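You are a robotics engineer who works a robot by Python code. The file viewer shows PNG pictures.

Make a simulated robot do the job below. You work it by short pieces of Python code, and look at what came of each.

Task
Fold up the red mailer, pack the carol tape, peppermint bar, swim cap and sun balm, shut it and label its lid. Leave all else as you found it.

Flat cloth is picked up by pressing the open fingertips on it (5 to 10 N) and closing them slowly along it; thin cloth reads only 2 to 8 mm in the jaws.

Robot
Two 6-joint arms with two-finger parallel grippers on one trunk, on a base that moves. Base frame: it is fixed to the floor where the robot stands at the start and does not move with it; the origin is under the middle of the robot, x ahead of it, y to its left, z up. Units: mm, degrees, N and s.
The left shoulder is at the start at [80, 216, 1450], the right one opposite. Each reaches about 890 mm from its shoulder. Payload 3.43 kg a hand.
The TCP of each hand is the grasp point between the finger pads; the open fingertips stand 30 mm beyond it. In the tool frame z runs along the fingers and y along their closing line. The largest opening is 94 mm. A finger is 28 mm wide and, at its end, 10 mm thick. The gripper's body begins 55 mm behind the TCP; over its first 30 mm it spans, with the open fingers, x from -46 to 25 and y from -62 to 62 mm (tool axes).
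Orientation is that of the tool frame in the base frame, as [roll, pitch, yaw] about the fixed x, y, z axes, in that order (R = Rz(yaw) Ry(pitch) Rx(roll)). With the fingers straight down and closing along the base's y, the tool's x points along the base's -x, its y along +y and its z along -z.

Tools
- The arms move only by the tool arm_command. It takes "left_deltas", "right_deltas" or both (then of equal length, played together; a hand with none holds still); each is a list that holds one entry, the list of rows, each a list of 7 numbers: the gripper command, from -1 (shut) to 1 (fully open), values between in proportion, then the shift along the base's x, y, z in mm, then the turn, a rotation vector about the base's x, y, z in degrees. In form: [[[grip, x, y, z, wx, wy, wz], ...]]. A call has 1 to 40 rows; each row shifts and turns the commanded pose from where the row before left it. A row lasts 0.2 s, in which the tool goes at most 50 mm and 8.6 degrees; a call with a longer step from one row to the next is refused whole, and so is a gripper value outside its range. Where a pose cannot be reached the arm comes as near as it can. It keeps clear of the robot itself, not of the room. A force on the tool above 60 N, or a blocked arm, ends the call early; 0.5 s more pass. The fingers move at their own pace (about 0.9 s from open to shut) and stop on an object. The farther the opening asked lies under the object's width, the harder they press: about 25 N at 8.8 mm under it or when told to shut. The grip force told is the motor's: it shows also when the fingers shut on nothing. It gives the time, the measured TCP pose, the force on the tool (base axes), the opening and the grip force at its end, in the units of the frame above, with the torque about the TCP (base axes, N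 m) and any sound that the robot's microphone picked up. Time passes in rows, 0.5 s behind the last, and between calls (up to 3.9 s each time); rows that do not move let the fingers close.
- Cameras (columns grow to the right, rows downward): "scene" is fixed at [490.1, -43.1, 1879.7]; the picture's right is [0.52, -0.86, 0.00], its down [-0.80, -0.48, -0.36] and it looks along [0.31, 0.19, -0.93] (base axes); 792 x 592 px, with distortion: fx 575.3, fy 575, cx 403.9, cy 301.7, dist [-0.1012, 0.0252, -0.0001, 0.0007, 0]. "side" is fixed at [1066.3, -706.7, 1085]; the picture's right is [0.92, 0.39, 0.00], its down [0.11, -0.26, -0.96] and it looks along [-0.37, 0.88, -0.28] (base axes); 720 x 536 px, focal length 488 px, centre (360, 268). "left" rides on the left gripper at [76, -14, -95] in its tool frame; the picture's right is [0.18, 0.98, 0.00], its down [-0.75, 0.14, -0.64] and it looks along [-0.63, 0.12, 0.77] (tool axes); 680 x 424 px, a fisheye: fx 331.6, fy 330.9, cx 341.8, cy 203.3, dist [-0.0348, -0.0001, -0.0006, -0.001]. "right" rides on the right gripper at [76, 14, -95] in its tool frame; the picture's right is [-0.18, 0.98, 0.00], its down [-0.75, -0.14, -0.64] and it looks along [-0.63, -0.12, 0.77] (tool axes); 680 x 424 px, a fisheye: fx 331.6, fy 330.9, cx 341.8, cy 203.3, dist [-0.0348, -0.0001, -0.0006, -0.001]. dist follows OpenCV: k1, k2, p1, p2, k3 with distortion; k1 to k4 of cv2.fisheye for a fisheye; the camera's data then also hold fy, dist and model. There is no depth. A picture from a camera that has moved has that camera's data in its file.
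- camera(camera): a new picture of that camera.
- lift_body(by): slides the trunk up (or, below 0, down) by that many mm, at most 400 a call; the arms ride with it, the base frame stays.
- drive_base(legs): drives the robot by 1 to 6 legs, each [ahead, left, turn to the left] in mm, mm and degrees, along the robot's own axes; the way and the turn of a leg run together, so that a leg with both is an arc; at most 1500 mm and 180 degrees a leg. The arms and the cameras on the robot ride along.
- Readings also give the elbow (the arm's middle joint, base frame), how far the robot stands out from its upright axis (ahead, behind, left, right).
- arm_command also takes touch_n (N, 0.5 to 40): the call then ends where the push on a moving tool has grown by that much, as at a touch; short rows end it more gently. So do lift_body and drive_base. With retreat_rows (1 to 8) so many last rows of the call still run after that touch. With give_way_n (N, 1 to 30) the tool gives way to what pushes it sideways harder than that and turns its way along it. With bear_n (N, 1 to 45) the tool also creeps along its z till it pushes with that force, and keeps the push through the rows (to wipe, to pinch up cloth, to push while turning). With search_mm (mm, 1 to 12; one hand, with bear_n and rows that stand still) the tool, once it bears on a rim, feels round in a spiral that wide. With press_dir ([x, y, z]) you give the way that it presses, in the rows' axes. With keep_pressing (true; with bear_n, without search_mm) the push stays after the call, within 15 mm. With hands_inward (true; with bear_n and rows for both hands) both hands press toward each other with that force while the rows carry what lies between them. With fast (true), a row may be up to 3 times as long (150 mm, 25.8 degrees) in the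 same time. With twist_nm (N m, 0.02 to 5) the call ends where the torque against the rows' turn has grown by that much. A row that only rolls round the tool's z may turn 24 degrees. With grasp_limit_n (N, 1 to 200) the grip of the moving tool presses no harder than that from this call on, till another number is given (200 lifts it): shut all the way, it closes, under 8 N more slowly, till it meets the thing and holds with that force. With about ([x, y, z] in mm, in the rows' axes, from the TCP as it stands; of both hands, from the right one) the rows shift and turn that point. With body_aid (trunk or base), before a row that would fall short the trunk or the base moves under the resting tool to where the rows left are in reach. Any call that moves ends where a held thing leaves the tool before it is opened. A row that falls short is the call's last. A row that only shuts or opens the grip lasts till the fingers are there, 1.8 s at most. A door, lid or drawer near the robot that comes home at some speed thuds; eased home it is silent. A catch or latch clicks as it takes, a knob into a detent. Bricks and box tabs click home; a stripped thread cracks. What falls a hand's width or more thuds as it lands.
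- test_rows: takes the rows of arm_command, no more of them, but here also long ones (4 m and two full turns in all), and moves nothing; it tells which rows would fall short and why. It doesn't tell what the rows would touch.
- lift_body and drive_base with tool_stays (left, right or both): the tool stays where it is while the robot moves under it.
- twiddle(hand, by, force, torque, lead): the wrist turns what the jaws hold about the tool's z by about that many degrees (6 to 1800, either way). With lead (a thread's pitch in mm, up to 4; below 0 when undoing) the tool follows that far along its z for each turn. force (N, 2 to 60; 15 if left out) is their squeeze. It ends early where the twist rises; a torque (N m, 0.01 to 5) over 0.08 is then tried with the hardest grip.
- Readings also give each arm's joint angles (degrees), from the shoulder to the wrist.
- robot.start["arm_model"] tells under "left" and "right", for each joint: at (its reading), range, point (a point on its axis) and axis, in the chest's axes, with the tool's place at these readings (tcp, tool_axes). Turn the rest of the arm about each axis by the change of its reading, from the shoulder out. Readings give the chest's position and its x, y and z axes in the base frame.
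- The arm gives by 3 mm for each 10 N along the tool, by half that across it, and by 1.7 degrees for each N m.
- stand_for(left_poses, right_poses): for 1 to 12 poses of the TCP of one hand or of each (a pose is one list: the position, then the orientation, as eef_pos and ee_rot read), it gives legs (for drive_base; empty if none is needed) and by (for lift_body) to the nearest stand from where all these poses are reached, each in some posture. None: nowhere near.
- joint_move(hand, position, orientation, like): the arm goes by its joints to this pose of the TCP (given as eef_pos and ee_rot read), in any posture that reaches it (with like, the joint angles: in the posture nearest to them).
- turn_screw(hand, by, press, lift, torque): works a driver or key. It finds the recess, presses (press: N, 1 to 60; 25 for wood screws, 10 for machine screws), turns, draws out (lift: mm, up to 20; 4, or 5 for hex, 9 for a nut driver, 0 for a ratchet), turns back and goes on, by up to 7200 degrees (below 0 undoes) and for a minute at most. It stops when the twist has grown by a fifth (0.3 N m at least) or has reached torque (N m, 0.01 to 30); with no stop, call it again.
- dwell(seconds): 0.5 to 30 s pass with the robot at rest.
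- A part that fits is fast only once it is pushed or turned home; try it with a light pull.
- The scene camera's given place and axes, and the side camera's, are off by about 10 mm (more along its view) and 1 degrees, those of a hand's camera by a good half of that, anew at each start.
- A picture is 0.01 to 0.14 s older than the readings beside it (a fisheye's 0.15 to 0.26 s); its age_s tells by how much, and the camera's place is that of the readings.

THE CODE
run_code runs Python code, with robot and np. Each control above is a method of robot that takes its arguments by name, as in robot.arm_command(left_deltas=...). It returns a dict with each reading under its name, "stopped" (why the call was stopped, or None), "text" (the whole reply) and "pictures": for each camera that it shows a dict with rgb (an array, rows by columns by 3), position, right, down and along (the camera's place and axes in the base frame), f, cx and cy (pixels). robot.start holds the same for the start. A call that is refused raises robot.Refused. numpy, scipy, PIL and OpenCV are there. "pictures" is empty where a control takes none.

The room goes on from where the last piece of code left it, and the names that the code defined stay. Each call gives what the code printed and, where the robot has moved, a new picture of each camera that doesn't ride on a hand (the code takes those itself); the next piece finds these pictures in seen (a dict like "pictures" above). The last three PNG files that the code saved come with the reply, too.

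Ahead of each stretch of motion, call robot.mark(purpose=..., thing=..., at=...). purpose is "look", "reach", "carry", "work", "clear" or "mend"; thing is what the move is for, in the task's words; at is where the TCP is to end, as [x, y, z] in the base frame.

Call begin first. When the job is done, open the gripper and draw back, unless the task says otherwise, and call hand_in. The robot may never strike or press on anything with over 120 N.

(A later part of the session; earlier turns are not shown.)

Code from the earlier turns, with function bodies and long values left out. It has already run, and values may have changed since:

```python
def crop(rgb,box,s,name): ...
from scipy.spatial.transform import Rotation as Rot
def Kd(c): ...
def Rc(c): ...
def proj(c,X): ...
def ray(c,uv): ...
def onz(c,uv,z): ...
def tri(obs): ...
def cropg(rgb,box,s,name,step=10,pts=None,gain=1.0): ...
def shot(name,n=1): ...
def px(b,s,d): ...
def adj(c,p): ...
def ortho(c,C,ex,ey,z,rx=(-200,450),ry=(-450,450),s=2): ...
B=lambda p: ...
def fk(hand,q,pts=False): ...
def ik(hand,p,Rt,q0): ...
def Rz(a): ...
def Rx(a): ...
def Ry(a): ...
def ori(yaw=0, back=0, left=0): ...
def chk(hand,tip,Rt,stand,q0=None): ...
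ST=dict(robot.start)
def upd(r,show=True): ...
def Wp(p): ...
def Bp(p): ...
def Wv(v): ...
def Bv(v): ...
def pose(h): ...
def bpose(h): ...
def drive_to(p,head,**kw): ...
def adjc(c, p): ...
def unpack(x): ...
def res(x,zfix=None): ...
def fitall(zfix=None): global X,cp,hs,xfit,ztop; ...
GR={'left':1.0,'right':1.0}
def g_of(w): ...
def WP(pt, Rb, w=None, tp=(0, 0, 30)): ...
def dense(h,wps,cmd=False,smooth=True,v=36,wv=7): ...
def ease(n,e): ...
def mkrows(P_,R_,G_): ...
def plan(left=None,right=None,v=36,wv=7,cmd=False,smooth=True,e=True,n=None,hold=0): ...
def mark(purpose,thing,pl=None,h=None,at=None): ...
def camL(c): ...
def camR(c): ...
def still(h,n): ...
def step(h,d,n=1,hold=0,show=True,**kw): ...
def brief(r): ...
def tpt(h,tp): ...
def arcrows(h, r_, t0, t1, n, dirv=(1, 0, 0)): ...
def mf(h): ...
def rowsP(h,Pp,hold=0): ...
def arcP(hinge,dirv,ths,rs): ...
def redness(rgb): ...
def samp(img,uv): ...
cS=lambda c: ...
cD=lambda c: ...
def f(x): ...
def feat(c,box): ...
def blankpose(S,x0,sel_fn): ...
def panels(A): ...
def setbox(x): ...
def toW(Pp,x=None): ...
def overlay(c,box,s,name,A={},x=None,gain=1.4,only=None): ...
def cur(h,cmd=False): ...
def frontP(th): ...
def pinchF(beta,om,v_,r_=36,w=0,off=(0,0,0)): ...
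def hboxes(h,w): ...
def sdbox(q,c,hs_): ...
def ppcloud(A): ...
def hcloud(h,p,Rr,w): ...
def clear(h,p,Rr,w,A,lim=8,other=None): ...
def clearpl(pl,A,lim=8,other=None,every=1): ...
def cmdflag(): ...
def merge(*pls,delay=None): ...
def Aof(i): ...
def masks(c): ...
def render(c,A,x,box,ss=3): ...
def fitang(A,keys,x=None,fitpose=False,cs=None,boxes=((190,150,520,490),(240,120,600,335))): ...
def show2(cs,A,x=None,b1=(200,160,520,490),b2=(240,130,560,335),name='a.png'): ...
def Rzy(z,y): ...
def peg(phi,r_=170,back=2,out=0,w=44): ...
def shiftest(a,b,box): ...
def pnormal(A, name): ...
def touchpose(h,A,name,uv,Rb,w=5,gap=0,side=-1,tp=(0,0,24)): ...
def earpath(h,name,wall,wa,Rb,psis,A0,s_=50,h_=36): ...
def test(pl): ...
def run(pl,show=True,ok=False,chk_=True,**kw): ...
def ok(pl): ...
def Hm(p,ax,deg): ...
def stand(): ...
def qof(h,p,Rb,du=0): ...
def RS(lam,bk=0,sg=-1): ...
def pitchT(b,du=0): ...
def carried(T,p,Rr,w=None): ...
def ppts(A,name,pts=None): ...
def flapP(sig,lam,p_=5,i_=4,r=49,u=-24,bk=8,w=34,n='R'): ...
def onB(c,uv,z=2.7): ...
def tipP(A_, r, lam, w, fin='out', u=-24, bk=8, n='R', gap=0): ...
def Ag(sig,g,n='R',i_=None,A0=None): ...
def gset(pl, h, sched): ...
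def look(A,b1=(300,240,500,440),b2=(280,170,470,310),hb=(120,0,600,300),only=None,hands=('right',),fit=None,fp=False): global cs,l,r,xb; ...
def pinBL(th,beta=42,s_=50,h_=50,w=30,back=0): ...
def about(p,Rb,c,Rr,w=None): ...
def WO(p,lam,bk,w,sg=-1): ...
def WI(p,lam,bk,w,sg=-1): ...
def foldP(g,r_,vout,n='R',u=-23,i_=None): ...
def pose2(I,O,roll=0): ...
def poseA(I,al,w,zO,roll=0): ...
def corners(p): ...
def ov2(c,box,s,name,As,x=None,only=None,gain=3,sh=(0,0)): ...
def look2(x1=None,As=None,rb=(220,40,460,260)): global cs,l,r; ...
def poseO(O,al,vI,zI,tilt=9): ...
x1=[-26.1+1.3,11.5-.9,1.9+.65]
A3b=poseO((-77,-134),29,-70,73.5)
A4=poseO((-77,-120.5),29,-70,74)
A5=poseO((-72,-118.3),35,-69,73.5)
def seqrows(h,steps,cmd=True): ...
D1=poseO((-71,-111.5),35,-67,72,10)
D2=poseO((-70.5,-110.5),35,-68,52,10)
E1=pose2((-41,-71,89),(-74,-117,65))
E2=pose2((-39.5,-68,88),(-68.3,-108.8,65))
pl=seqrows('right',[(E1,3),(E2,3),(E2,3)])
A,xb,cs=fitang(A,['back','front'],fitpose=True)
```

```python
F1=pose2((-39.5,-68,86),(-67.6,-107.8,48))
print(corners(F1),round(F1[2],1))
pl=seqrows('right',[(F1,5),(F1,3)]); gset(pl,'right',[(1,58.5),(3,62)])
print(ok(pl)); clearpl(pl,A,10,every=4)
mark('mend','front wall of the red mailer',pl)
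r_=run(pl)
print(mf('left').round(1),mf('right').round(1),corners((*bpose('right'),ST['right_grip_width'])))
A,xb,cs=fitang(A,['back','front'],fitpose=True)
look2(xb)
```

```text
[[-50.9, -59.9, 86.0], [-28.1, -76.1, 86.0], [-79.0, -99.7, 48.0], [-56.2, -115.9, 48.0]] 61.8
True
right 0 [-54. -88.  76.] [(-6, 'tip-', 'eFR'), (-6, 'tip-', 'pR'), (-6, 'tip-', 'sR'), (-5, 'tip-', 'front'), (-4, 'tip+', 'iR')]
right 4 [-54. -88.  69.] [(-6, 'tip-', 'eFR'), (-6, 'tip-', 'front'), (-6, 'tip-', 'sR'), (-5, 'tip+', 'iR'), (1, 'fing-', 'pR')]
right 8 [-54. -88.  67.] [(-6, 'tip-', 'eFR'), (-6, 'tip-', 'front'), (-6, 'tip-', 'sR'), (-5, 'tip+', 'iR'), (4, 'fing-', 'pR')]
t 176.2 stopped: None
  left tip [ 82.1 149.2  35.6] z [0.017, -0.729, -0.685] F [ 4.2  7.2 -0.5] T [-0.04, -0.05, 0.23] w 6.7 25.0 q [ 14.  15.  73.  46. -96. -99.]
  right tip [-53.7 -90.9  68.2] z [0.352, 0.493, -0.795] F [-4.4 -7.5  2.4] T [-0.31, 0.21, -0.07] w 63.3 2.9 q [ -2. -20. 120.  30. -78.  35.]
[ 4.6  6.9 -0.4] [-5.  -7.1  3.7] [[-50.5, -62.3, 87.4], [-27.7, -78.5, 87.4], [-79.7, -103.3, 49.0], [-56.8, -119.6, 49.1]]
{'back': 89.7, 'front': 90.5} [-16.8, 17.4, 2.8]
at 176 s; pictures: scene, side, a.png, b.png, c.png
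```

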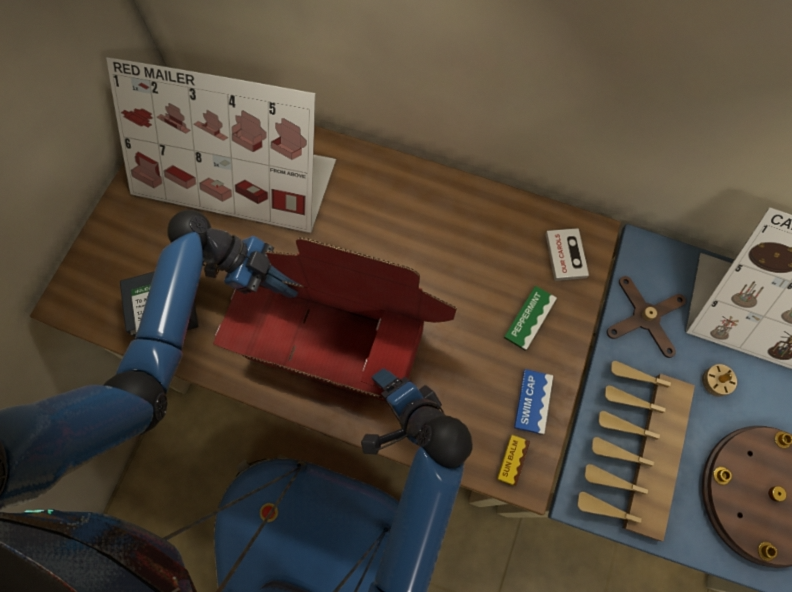

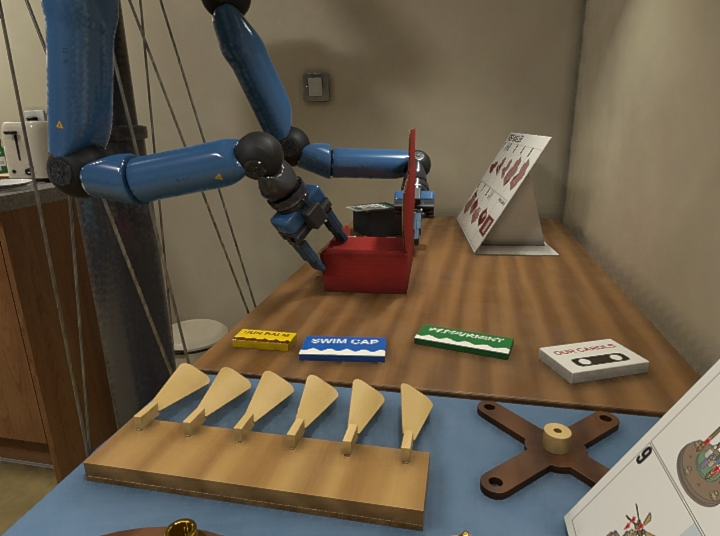

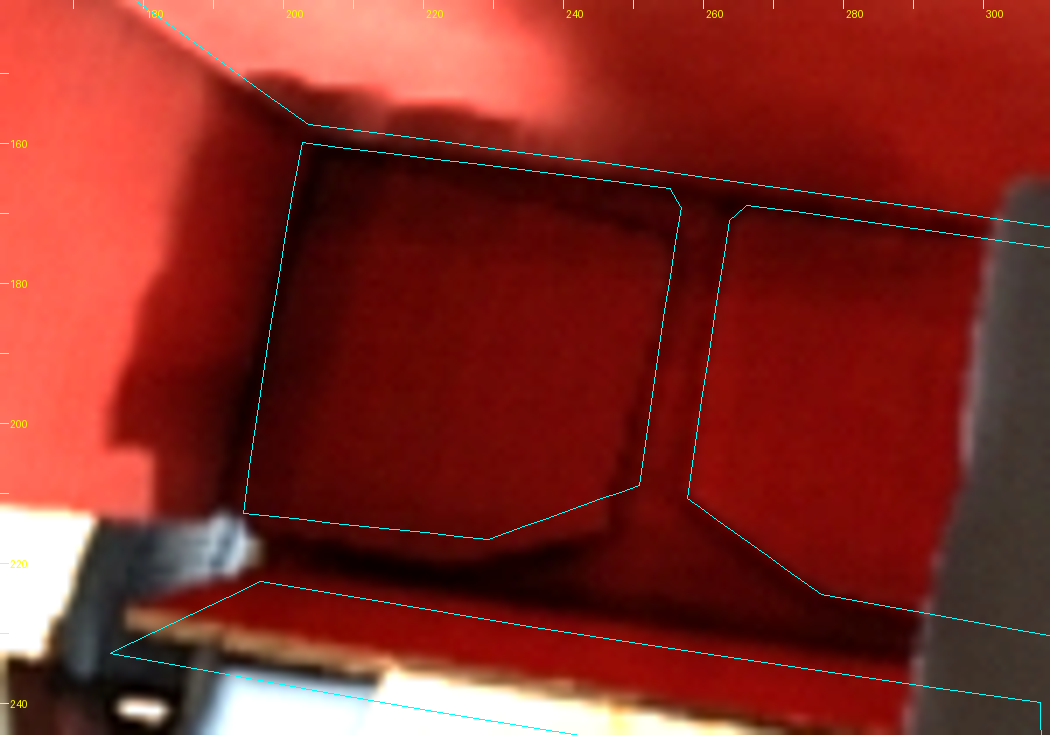

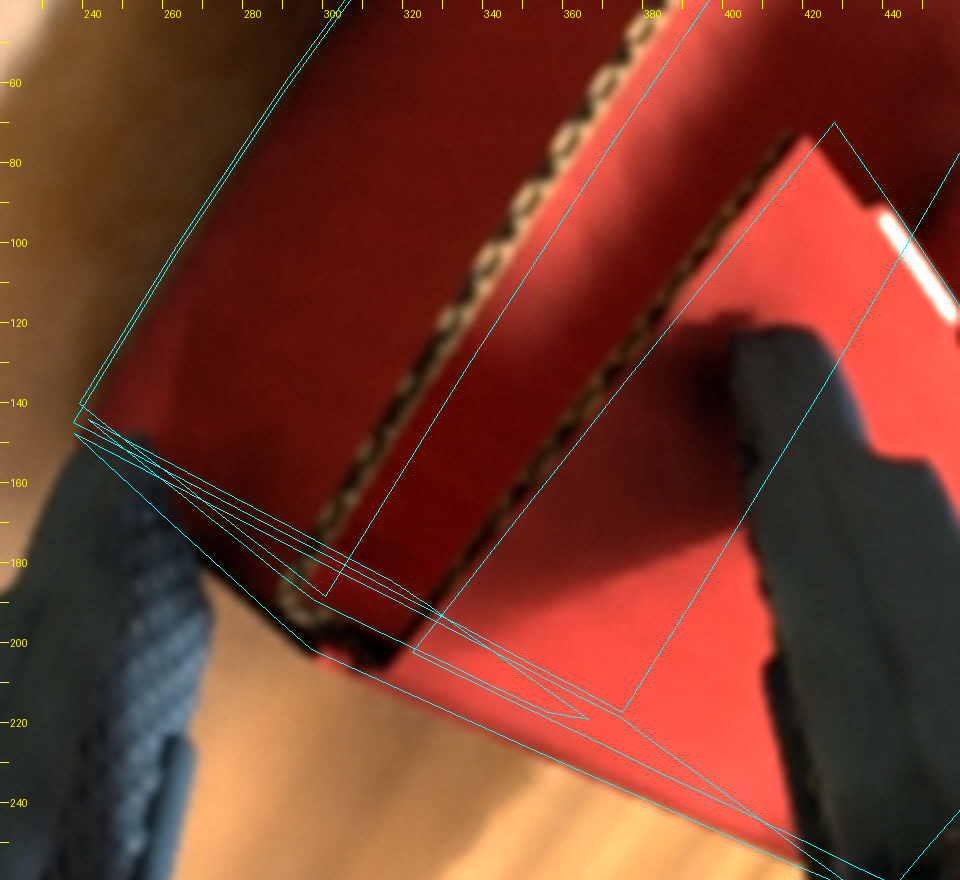

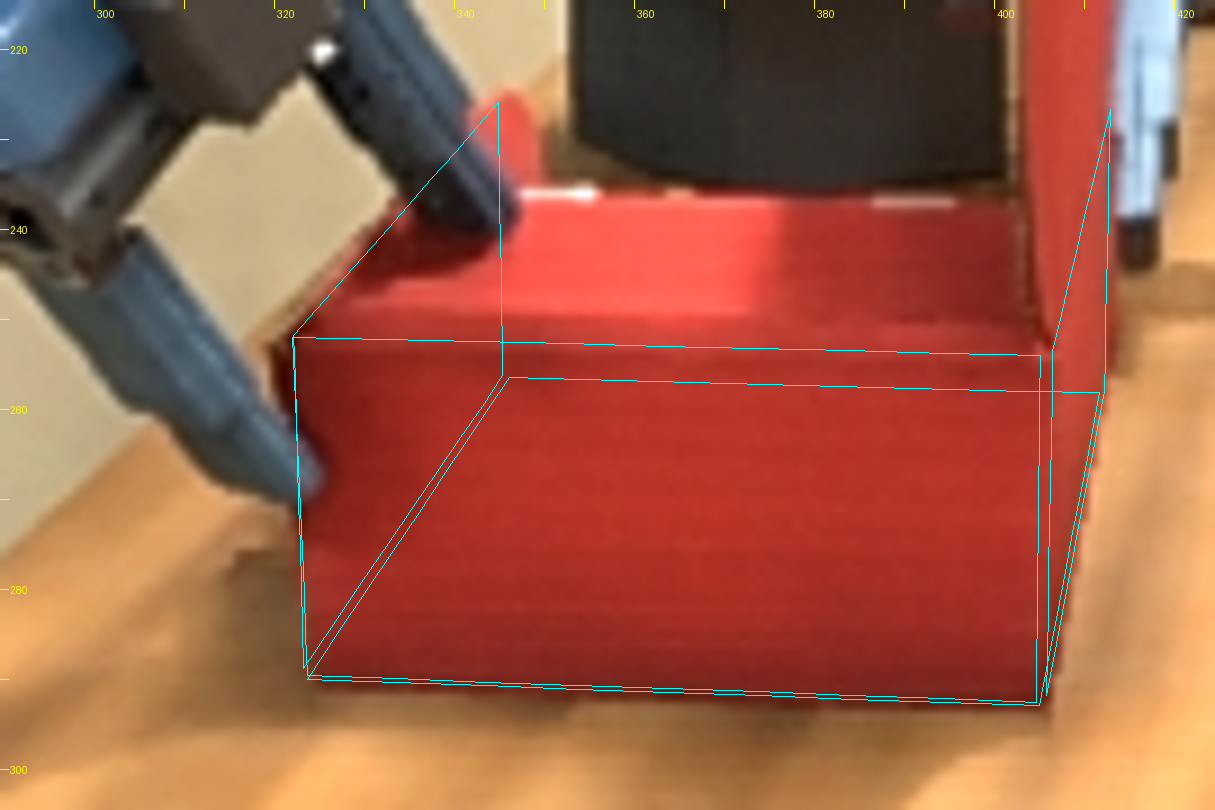

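```python
setbox(xb)
pc=cur('right',True); cn=np.array(corners((*pc,62.))); Ic=cn[:2].mean(0); Oc=cn[2:].mean(0); print(Ic.round(1),Oc.round(1))
G=[pose2(Ic+[0,0,-z_]+[0,dv,0],Oc+[0,0,-dz]) for z_,dv,dz in((12,0,1),(24,0,3),(35,0,5),(48,-1,16))]
for s_ in G: print(corners(s_),round(s_[2],1))
pl=seqrows('right',[(G[0],2),(G[1],2),(G[2],2),(G[3],2),(G[3],2)]); gset(pl,'right',[(1,56),(3,52),(5,49)])
mark('work','right inner wall of the red mailer',pl)
r_=run(pl,touch_n=25)
print(Bv(ST['left_ft_force']).round(1),Bv(ST['right_ft_force']).round(1),corners((*bpose('right'),ST['right_grip_width'])))
A=Ag(89,138,i_=68); A.update(front=87,eFR=90)
look2()
```

```text
[-50.  -72.8  86.1] [ -78.8 -112.4   47.9]
[[-61.3, -64.6, 74.1], [-38.7, -81.1, 74.1], [-90.1, -104.1, 46.9], [-67.5, -120.6, 46.9]] 55.9
[[-61.3, -64.6, 62.1], [-38.7, -81.1, 62.1], [-90.1, -104.1, 44.9], [-67.5, -120.6, 44.9]] 51.8
[[-61.3, -64.6, 51.1], [-38.7, -81.1, 51.1], [-90.1, -104.1, 42.9], [-67.5, -120.6, 42.9]] 49.6
[[-61.2, -65.5, 38.1], [-38.8, -82.2, 38.1], [-90.0, -104.0, 31.9], [-67.6, -120.7, 31.9]] 48.5
t 178.4 stopped: None
  left tip [ 74.3 143.5  34.3] z [0.005, -0.729, -0.685] F [4.5 6.7 0.1] T [-0.01, -0.09, 0.23] w 6.7 24.5 q [ 14.  15.  73.  46. -96. -99.]
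  right tip [-65.7 -94.5  37.9] z [0.069, 0.092, -0.993] F [-4.5 -7.2  6.3] T [-0.32, 0.14, -0.04] w 50.6 4.3 q [ -19.   -6.  112.    4. -100.   54.]
[4.5 6.7 0.1] [-4.5 -7.2  6.3] [[-61.9, -66.0, 40.8], [-39.4, -82.7, 40.8], [-91.9, -106.3, 35.0], [-69.4, -123.0, 35.0]]
at 178 s; pictures: scene, side, a.png, b.png, c.png
```

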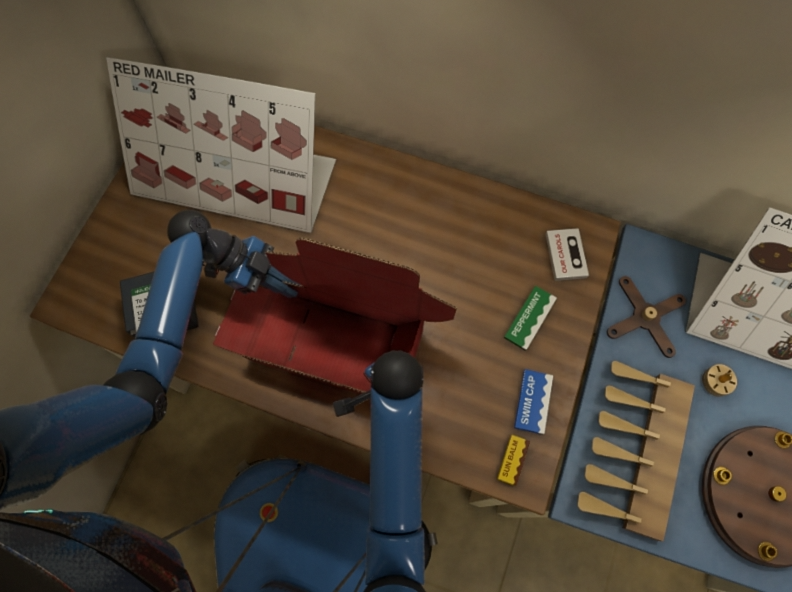

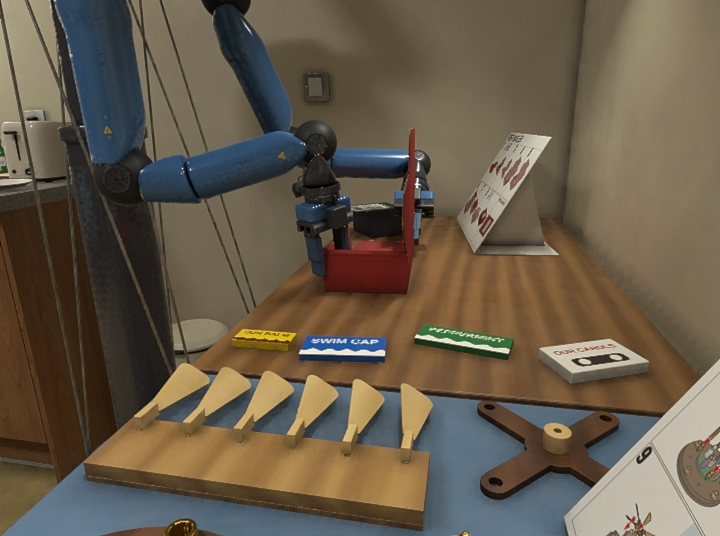

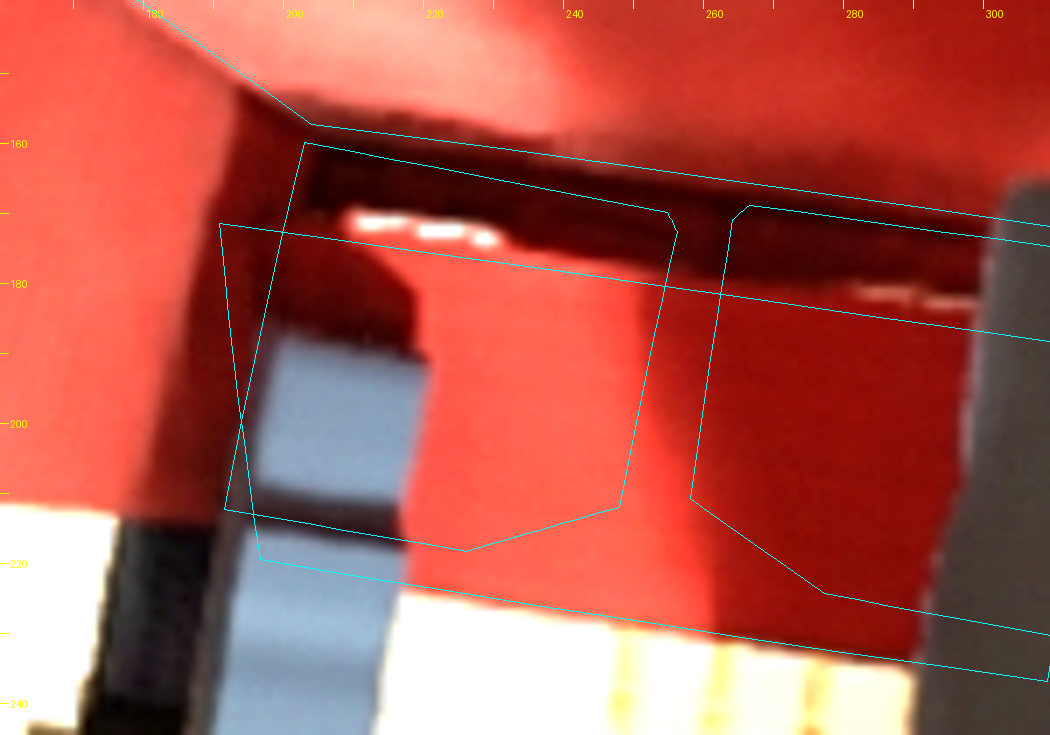

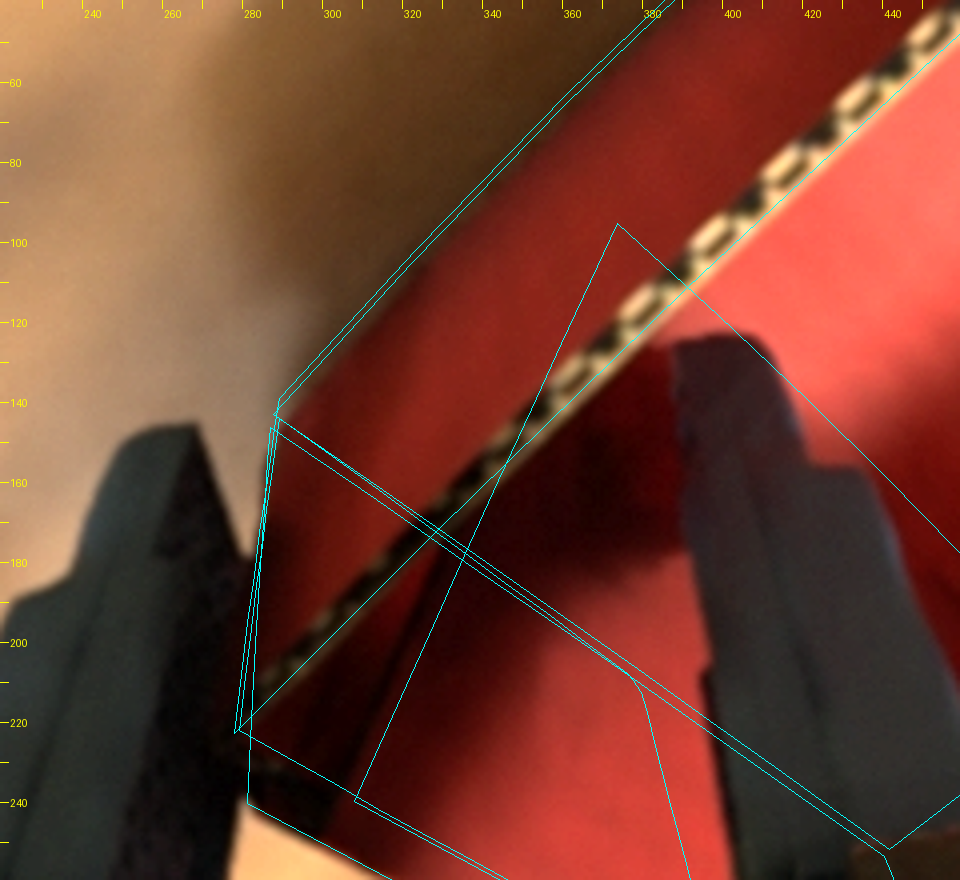

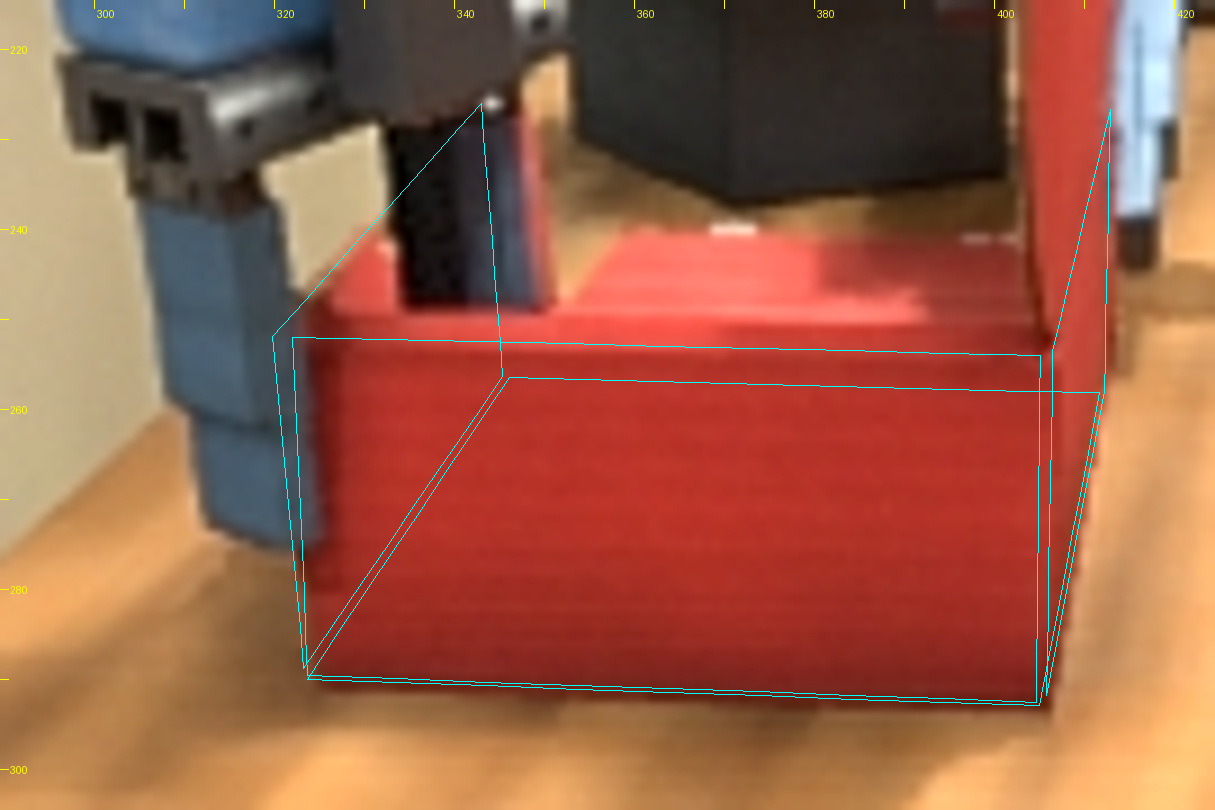

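```python
def poseK(al,tau,zI,vL,t,K=(-76.3,-117.8,70),off=3.):
    a,tt=np.radians([al,tau]); y=np.array([np.sin(a)*np.cos(tt),np.cos(a)*np.cos(tt),np.sin(tt)]); z=np.array([0,0,-1.]); z=z-(z@y)*y; Rb=Rzy(z,y); x,y,z=Rb.T; K=np.array(K,float)
    M=np.array([[*y,-.5],[*x,0],[0,0,1,y[2]/2],[0,1,0,y[1]/2]]); b=[K@y-2.5,K@x+t,zI-30*z[2],vL-30*z[1]+14*x[1]]
    s_=np.linalg.solve(M,b); return (s_[:3]+off*np.array([np.sin(a),np.cos(a),0]),Rb,s_[3])
J=[poseK(39,2,31,-91,3.5),poseK(43,-3,24,-100,1),poseK(44,-5,22,-107.5,0,off=2.5)]
print(corners((*cur('right',True),49)))
for s_ in J: print(corners(s_),round(s_[2],1),qof('right',s_[0],s_[1]))
pl=seqrows('right',[(J[0],2),(J[1],2),(J[2],2),(J[2],3)])
print([round((x[0]+1)*47,1) for x in pl['rows']['right']],ok(pl))
```

```text
[[-61.1, -65.3, 38.1], [-38.6, -82.0, 38.1], [-90.2, -104.2, 31.9], [-67.7, -120.9, 31.9]]
[[-61.0, -71.0, 31.0], [-39.2, -88.7, 31.0], [-88.7, -105.3, 29.5], [-66.9, -122.9, 29.5]] 44.1 (array([ -21.,   -4.,  108.,    1., -102.,   58.]), 0)
[[-60.4, -78.7, 24.0], [-39.9, -97.8, 24.0], [-88.5, -108.9, 26.2], [-68.0, -128.0, 26.2]] 41.3 (array([ -22.,   -2.,  105.,   -1., -106.,   62.]), 0)
[[-65.3, -86.3, 22.0], [-45.2, -105.7, 22.0], [-89.1, -110.9, 25.0], [-69.0, -130.4, 25.0]] 34.4 (array([ -22.,   -1.,  104.,   -2., -107.,   63.]), 0)
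[46.6, 44.1, 42.7, 41.3, 37.9, 34.4, 34.4, 34.4, 34.4] True
at 178 s; pictures: scene, side
```

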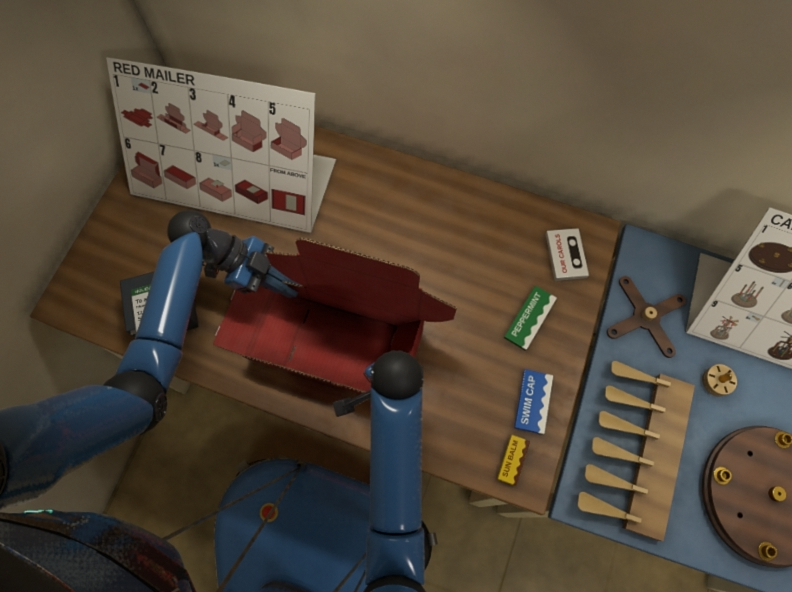

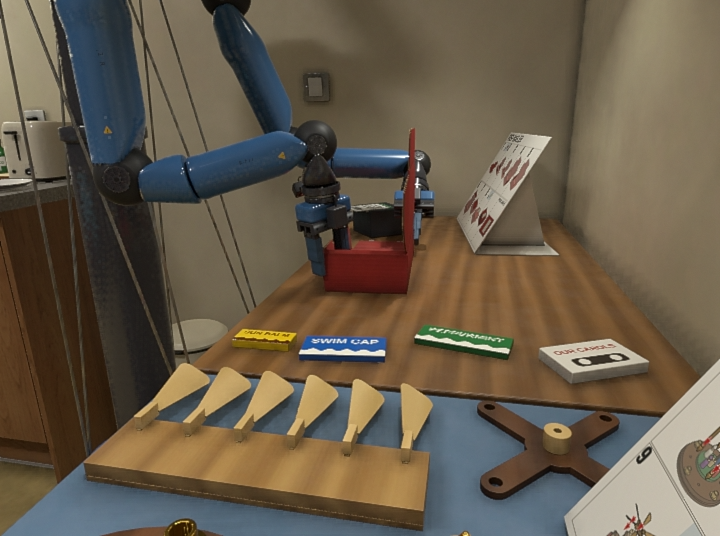

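```python
gset(pl,'right',[(0,45.5),(2,41.5),(4,37.5),(5,32)])
mark('work','right inner wall of the red mailer',pl)
r_=run(pl)
def snd(r_): return [x for x in r_['text'].split('\n') if any(k in x.lower() for k in('sound','click','hear','thud','micro'))]
print(snd(r_))
print(mf('left').round(1),mf('right').round(1),corners((*bpose('right'),ST['right_grip_width'])))
A=Ag(90,177,i_=100); A.update(front=88,eFR=90)
look2(rb=(220,80,480,320))
```

```text
t 180.3 stopped: None
  left tip [ 74.2 143.3  33.8] z [0.007, -0.731, -0.682] F [ 3.5  6.2 -0.8] T [-0.03, -0.11, 0.19] w 6.7 25.0 q [ 14.  15.  73.  46. -96. -99.]
  right tip [ -65.3 -106.6   26. ] z [-0.056, -0.053, -0.997] F [-3.1 -4.   6.2] T [0.2, -0.18, 0.06] w 34.1 8.3 q [ -21.   -2.  104.   -2. -107.   62.]
[]
[ 3.8  6.3 -0.8] [-4.5 -4.2  6.3] [[-63.6, -84.6, 24.7], [-43.4, -104.0, 24.6], [-87.1, -109.1, 27.3], [-67.0, -128.6, 27.2]]
at 180 s; pictures: scene, side, a.png, b.png, c.png
```

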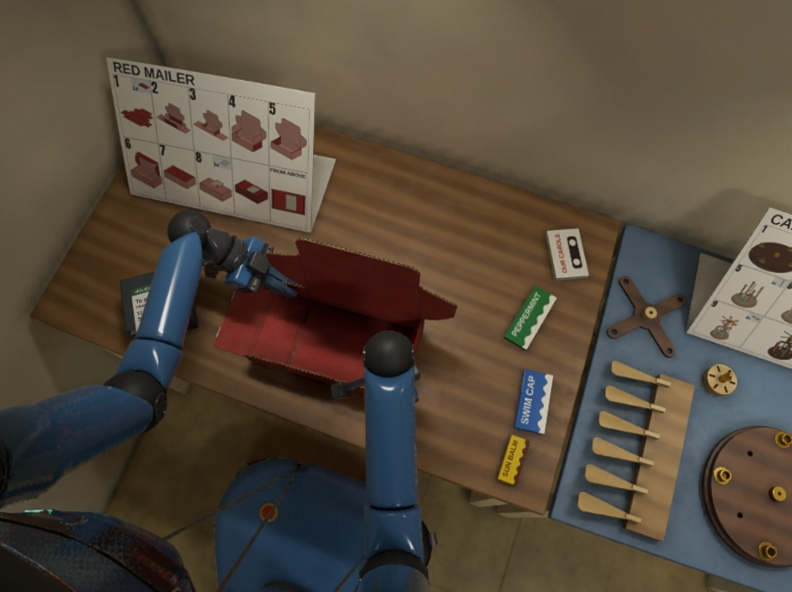

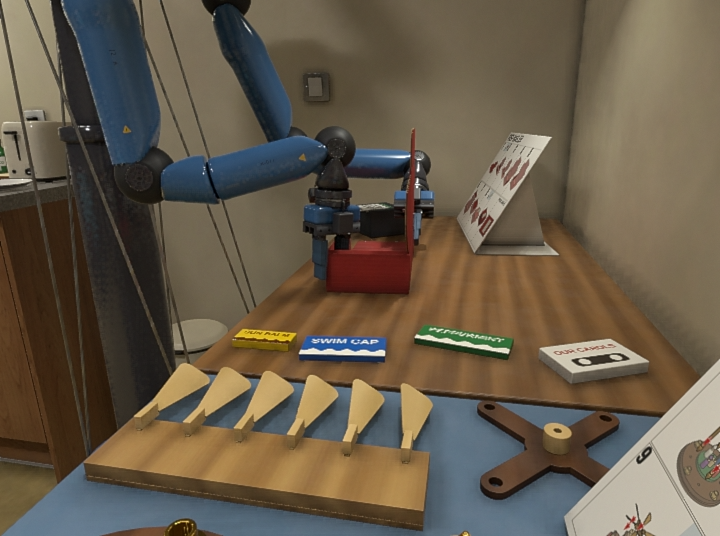

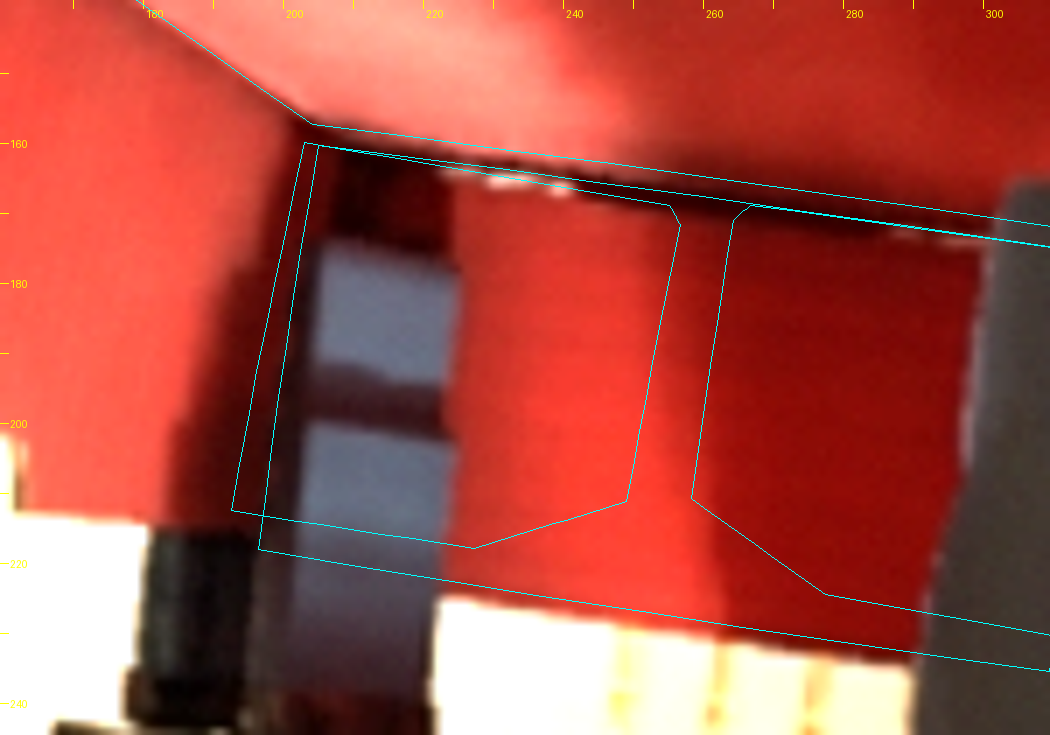

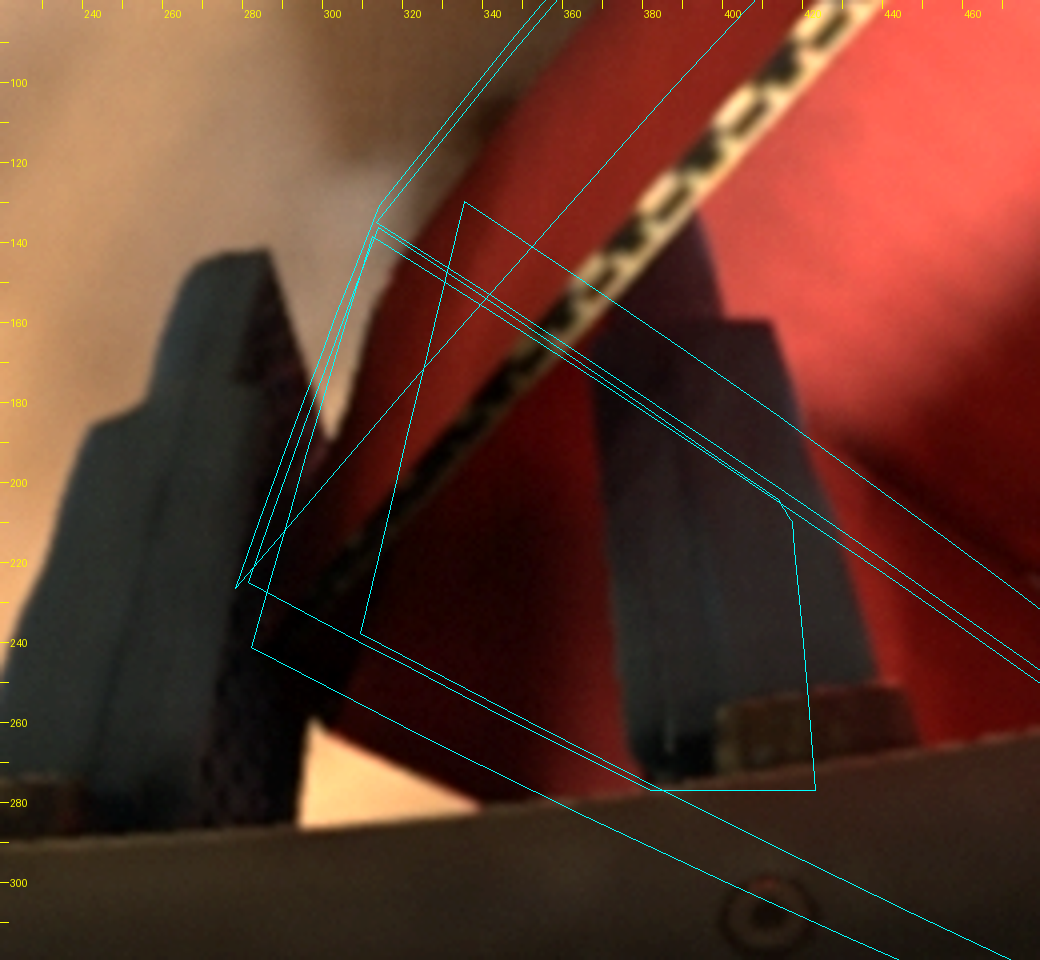

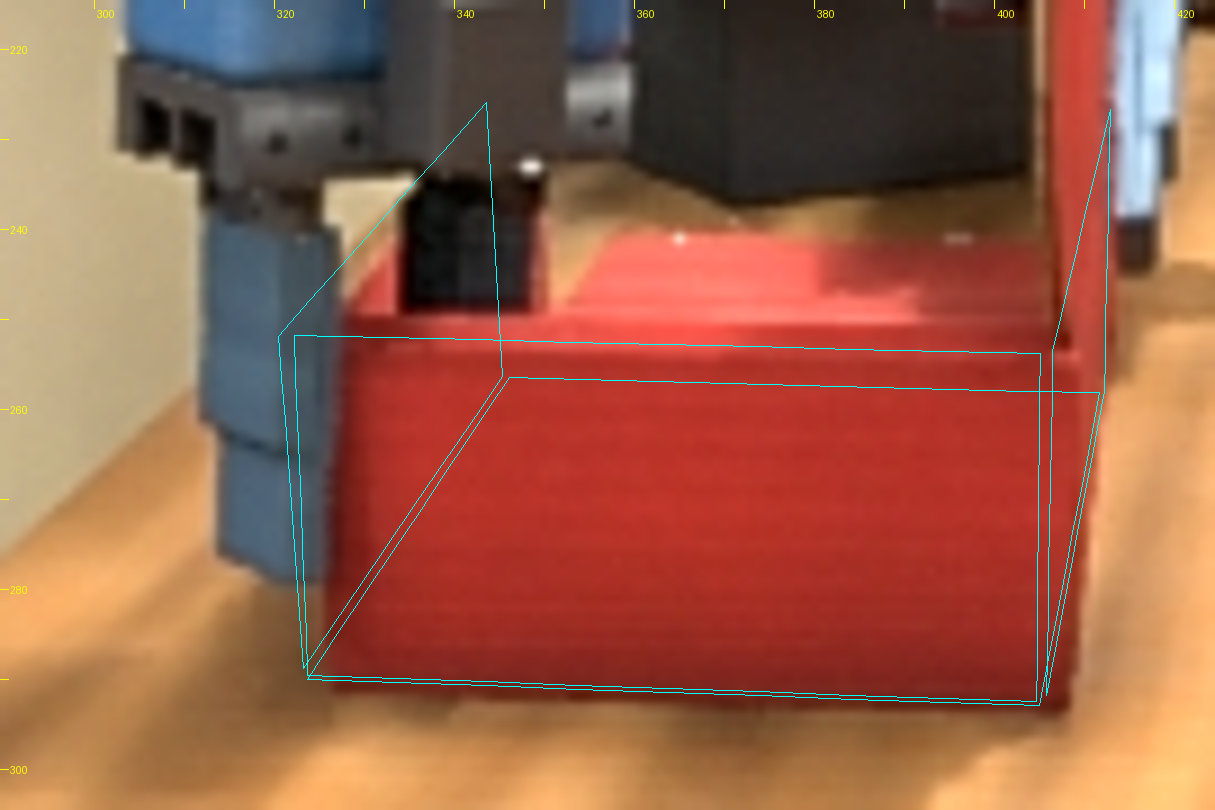

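```python
pc,Rc_=cur('right',True); n_=np.array([np.sin(np.radians(48)),np.cos(np.radians(48)),0])
K1=about(pc,Rc_,(-71.5,-120,70),Rz(-5)); K1=(K1[0]-2.5*n_,K1[1],24)
K2=(K1[0]+[0,0,-8],K1[1],24)
pl=seqrows('right',[(K1,2),(K1,1),(K2,4),(K2,3)]); gset(pl,'right',[(0,28),(1,23)])
mark('work','right inner wall of the red mailer',pl)
r_=run(pl); print(snd(r_))
print(mf('left').round(1),mf('right').round(1),corners((*bpose('right'),ST['right_grip_width'])))
A,xb,cs=fitang({**A,'front':90},['back'],fitpose=True)
look2(xb,rb=(220,80,480,320))
```

```text
t 182.4 stopped: None
  left tip [ 72.7 143.7  34.2] z [0.007, -0.728, -0.686] F [ 3.7  6.2 -1.7] T [-0.04, -0.12, 0.31] w 6.7 24.7 q [ 14.  15.  72.  46. -96. -99.]
  right tip [ -68.6 -112.3   23.2] z [-0.063, -0.05, -0.997] F [-9.4 -8.4 20.5] T [0.2, -0.2, 0.0] w 26.8 12.0 q [ -20.   -2.  104.   -2. -107.   67.]
[]
[ 4.8  6.7 -2.3] [-10.2  -8.8  21.5] [[-67.7, -93.0, 22.2], [-49.4, -114.1, 22.1], [-87.9, -110.5, 24.3], [-69.6, -131.6, 24.2]]
{'back': 89.8} [-16.1, 15.4, 4.1]
at 182 s; pictures: scene, side, a.png, b.png, c.png
```

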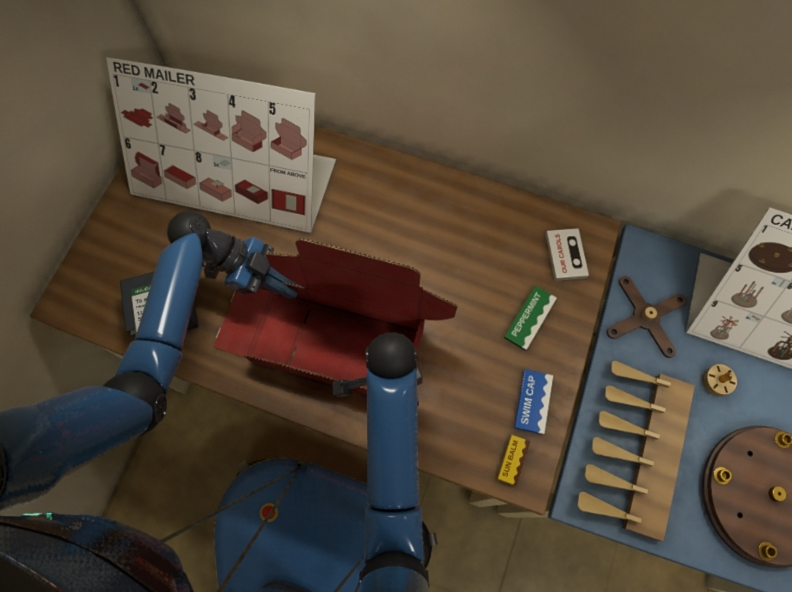

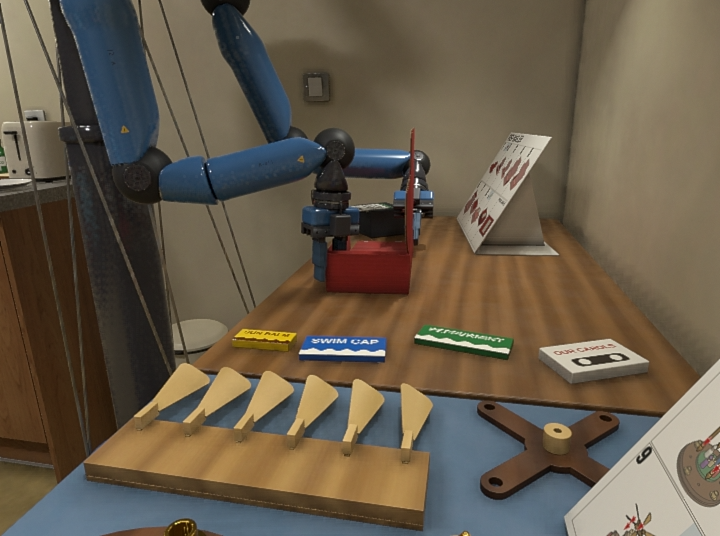

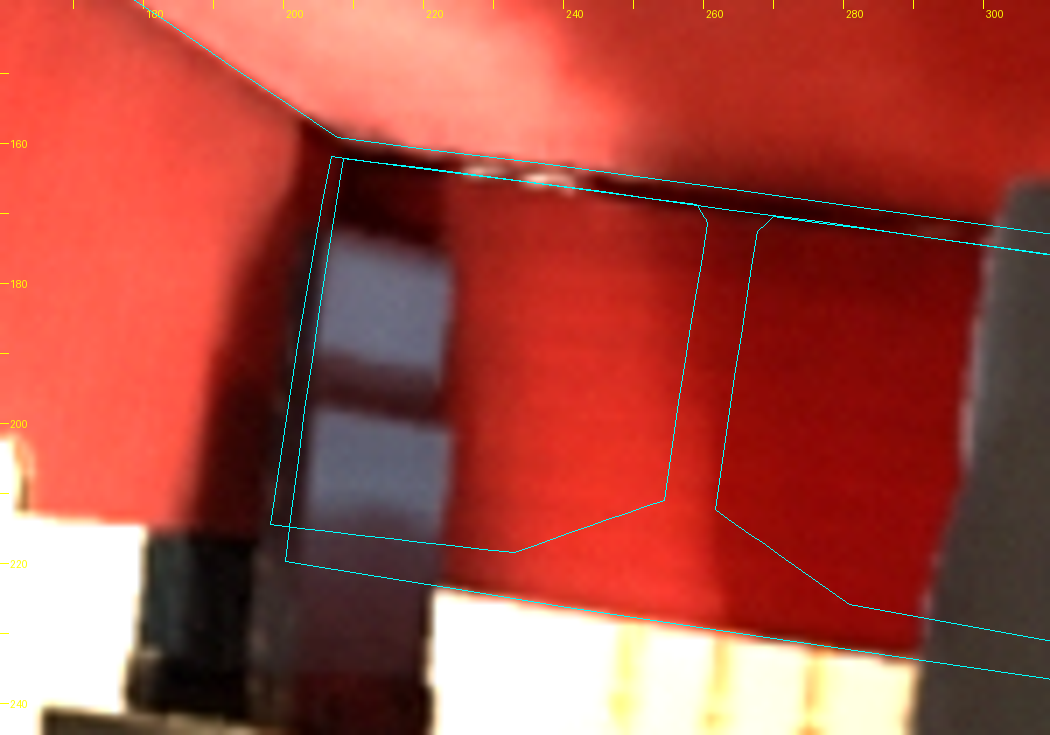

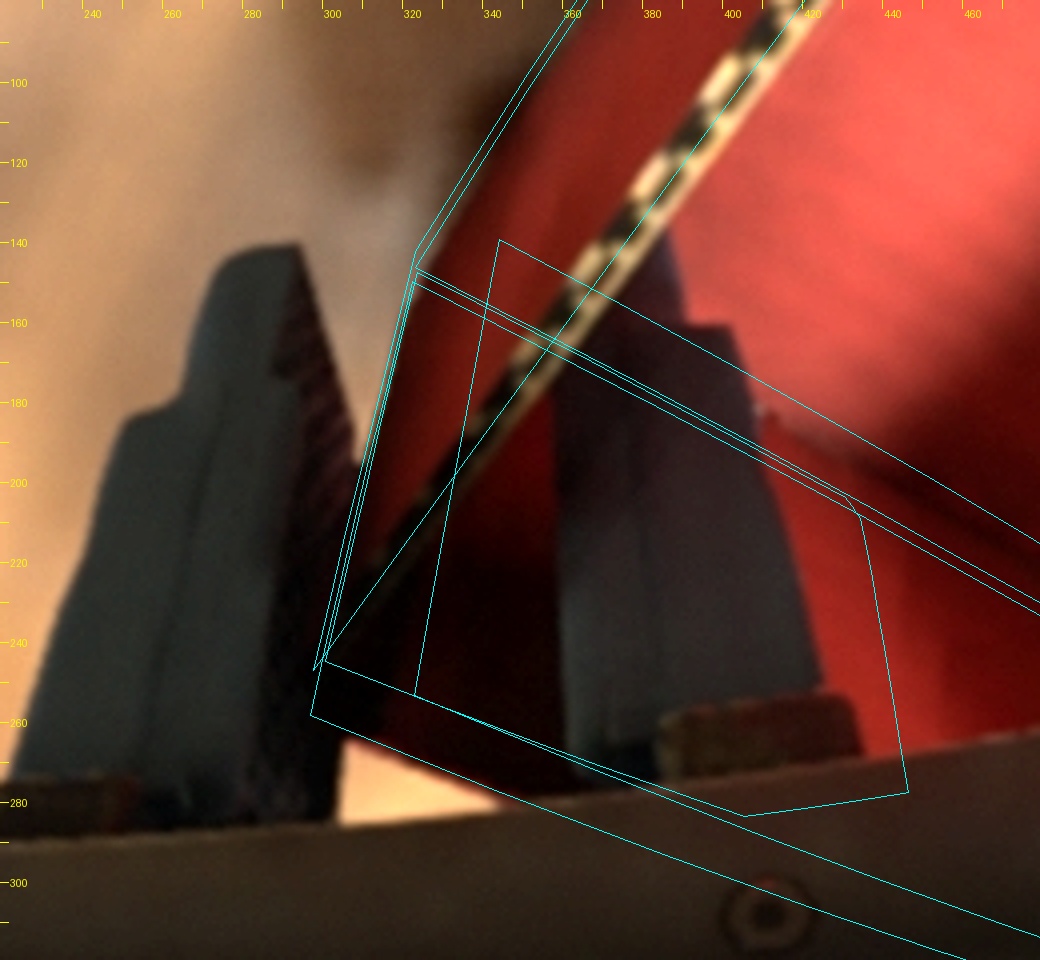

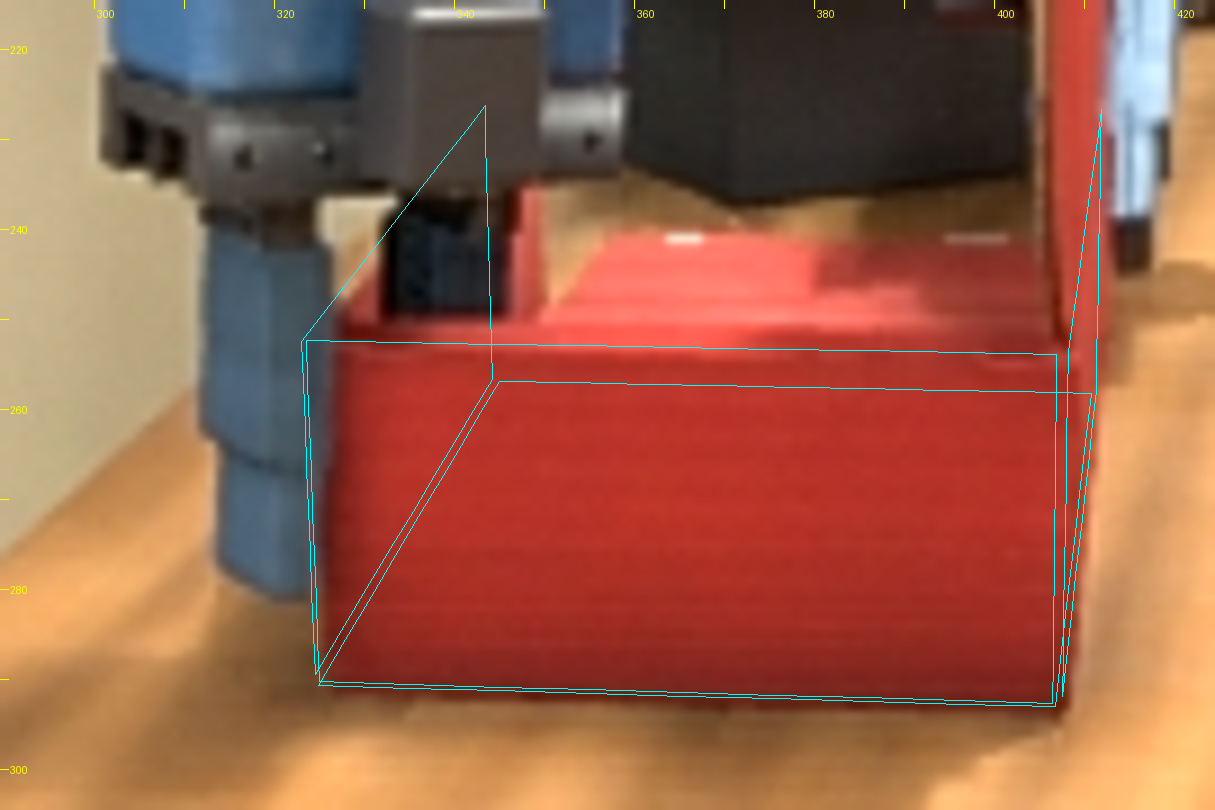

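```python
pc,Rc_=cur('right',True)
K1=(pc-5.5*n_,Rc_,19); K2=(K1[0]+[0,0,-9],Rc_,19)
pl=seqrows('right',[(K1,2),(K1,1),(K2,4),(K2,3)]); gset(pl,'right',[(0,19)])
mark('work','right inner wall of the red mailer',pl)
r_=run(pl); print(snd(r_))
print(mf('left').round(1),mf('right').round(1),corners((*bpose('right'),ST['right_grip_width'])))
look2(xb,rb=(220,80,480,320))
```

```text
t 184.5 stopped: None
  left tip [ 73.  143.7  33.8] z [0.004, -0.729, -0.685] F [ 2.5  5.4 -2.1] T [-0.07, -0.12, 0.16] w 6.7 25.0 q [  14.   15.   72.   46.  -96. -100.]
  right tip [ -69.  -110.3   14. ] z [-0.047, -0.034, -0.998] F [-3.7 -2.9 16. ] T [0.68, -0.49, 0.02] w 23.5 13.2 q [ -20.   -3.  104.   -1. -104.   66.]
[]
[ 3.4  5.7 -2.1] [-2.9 -1.9 16.2] [[-69.4, -92.0, 13.3], [-50.9, -113.1, 13.2], [-87.0, -107.5, 14.7], [-68.6, -128.5, 14.6]]
at 185 s; pictures: scene, side, a.png, b.png, c.png
```

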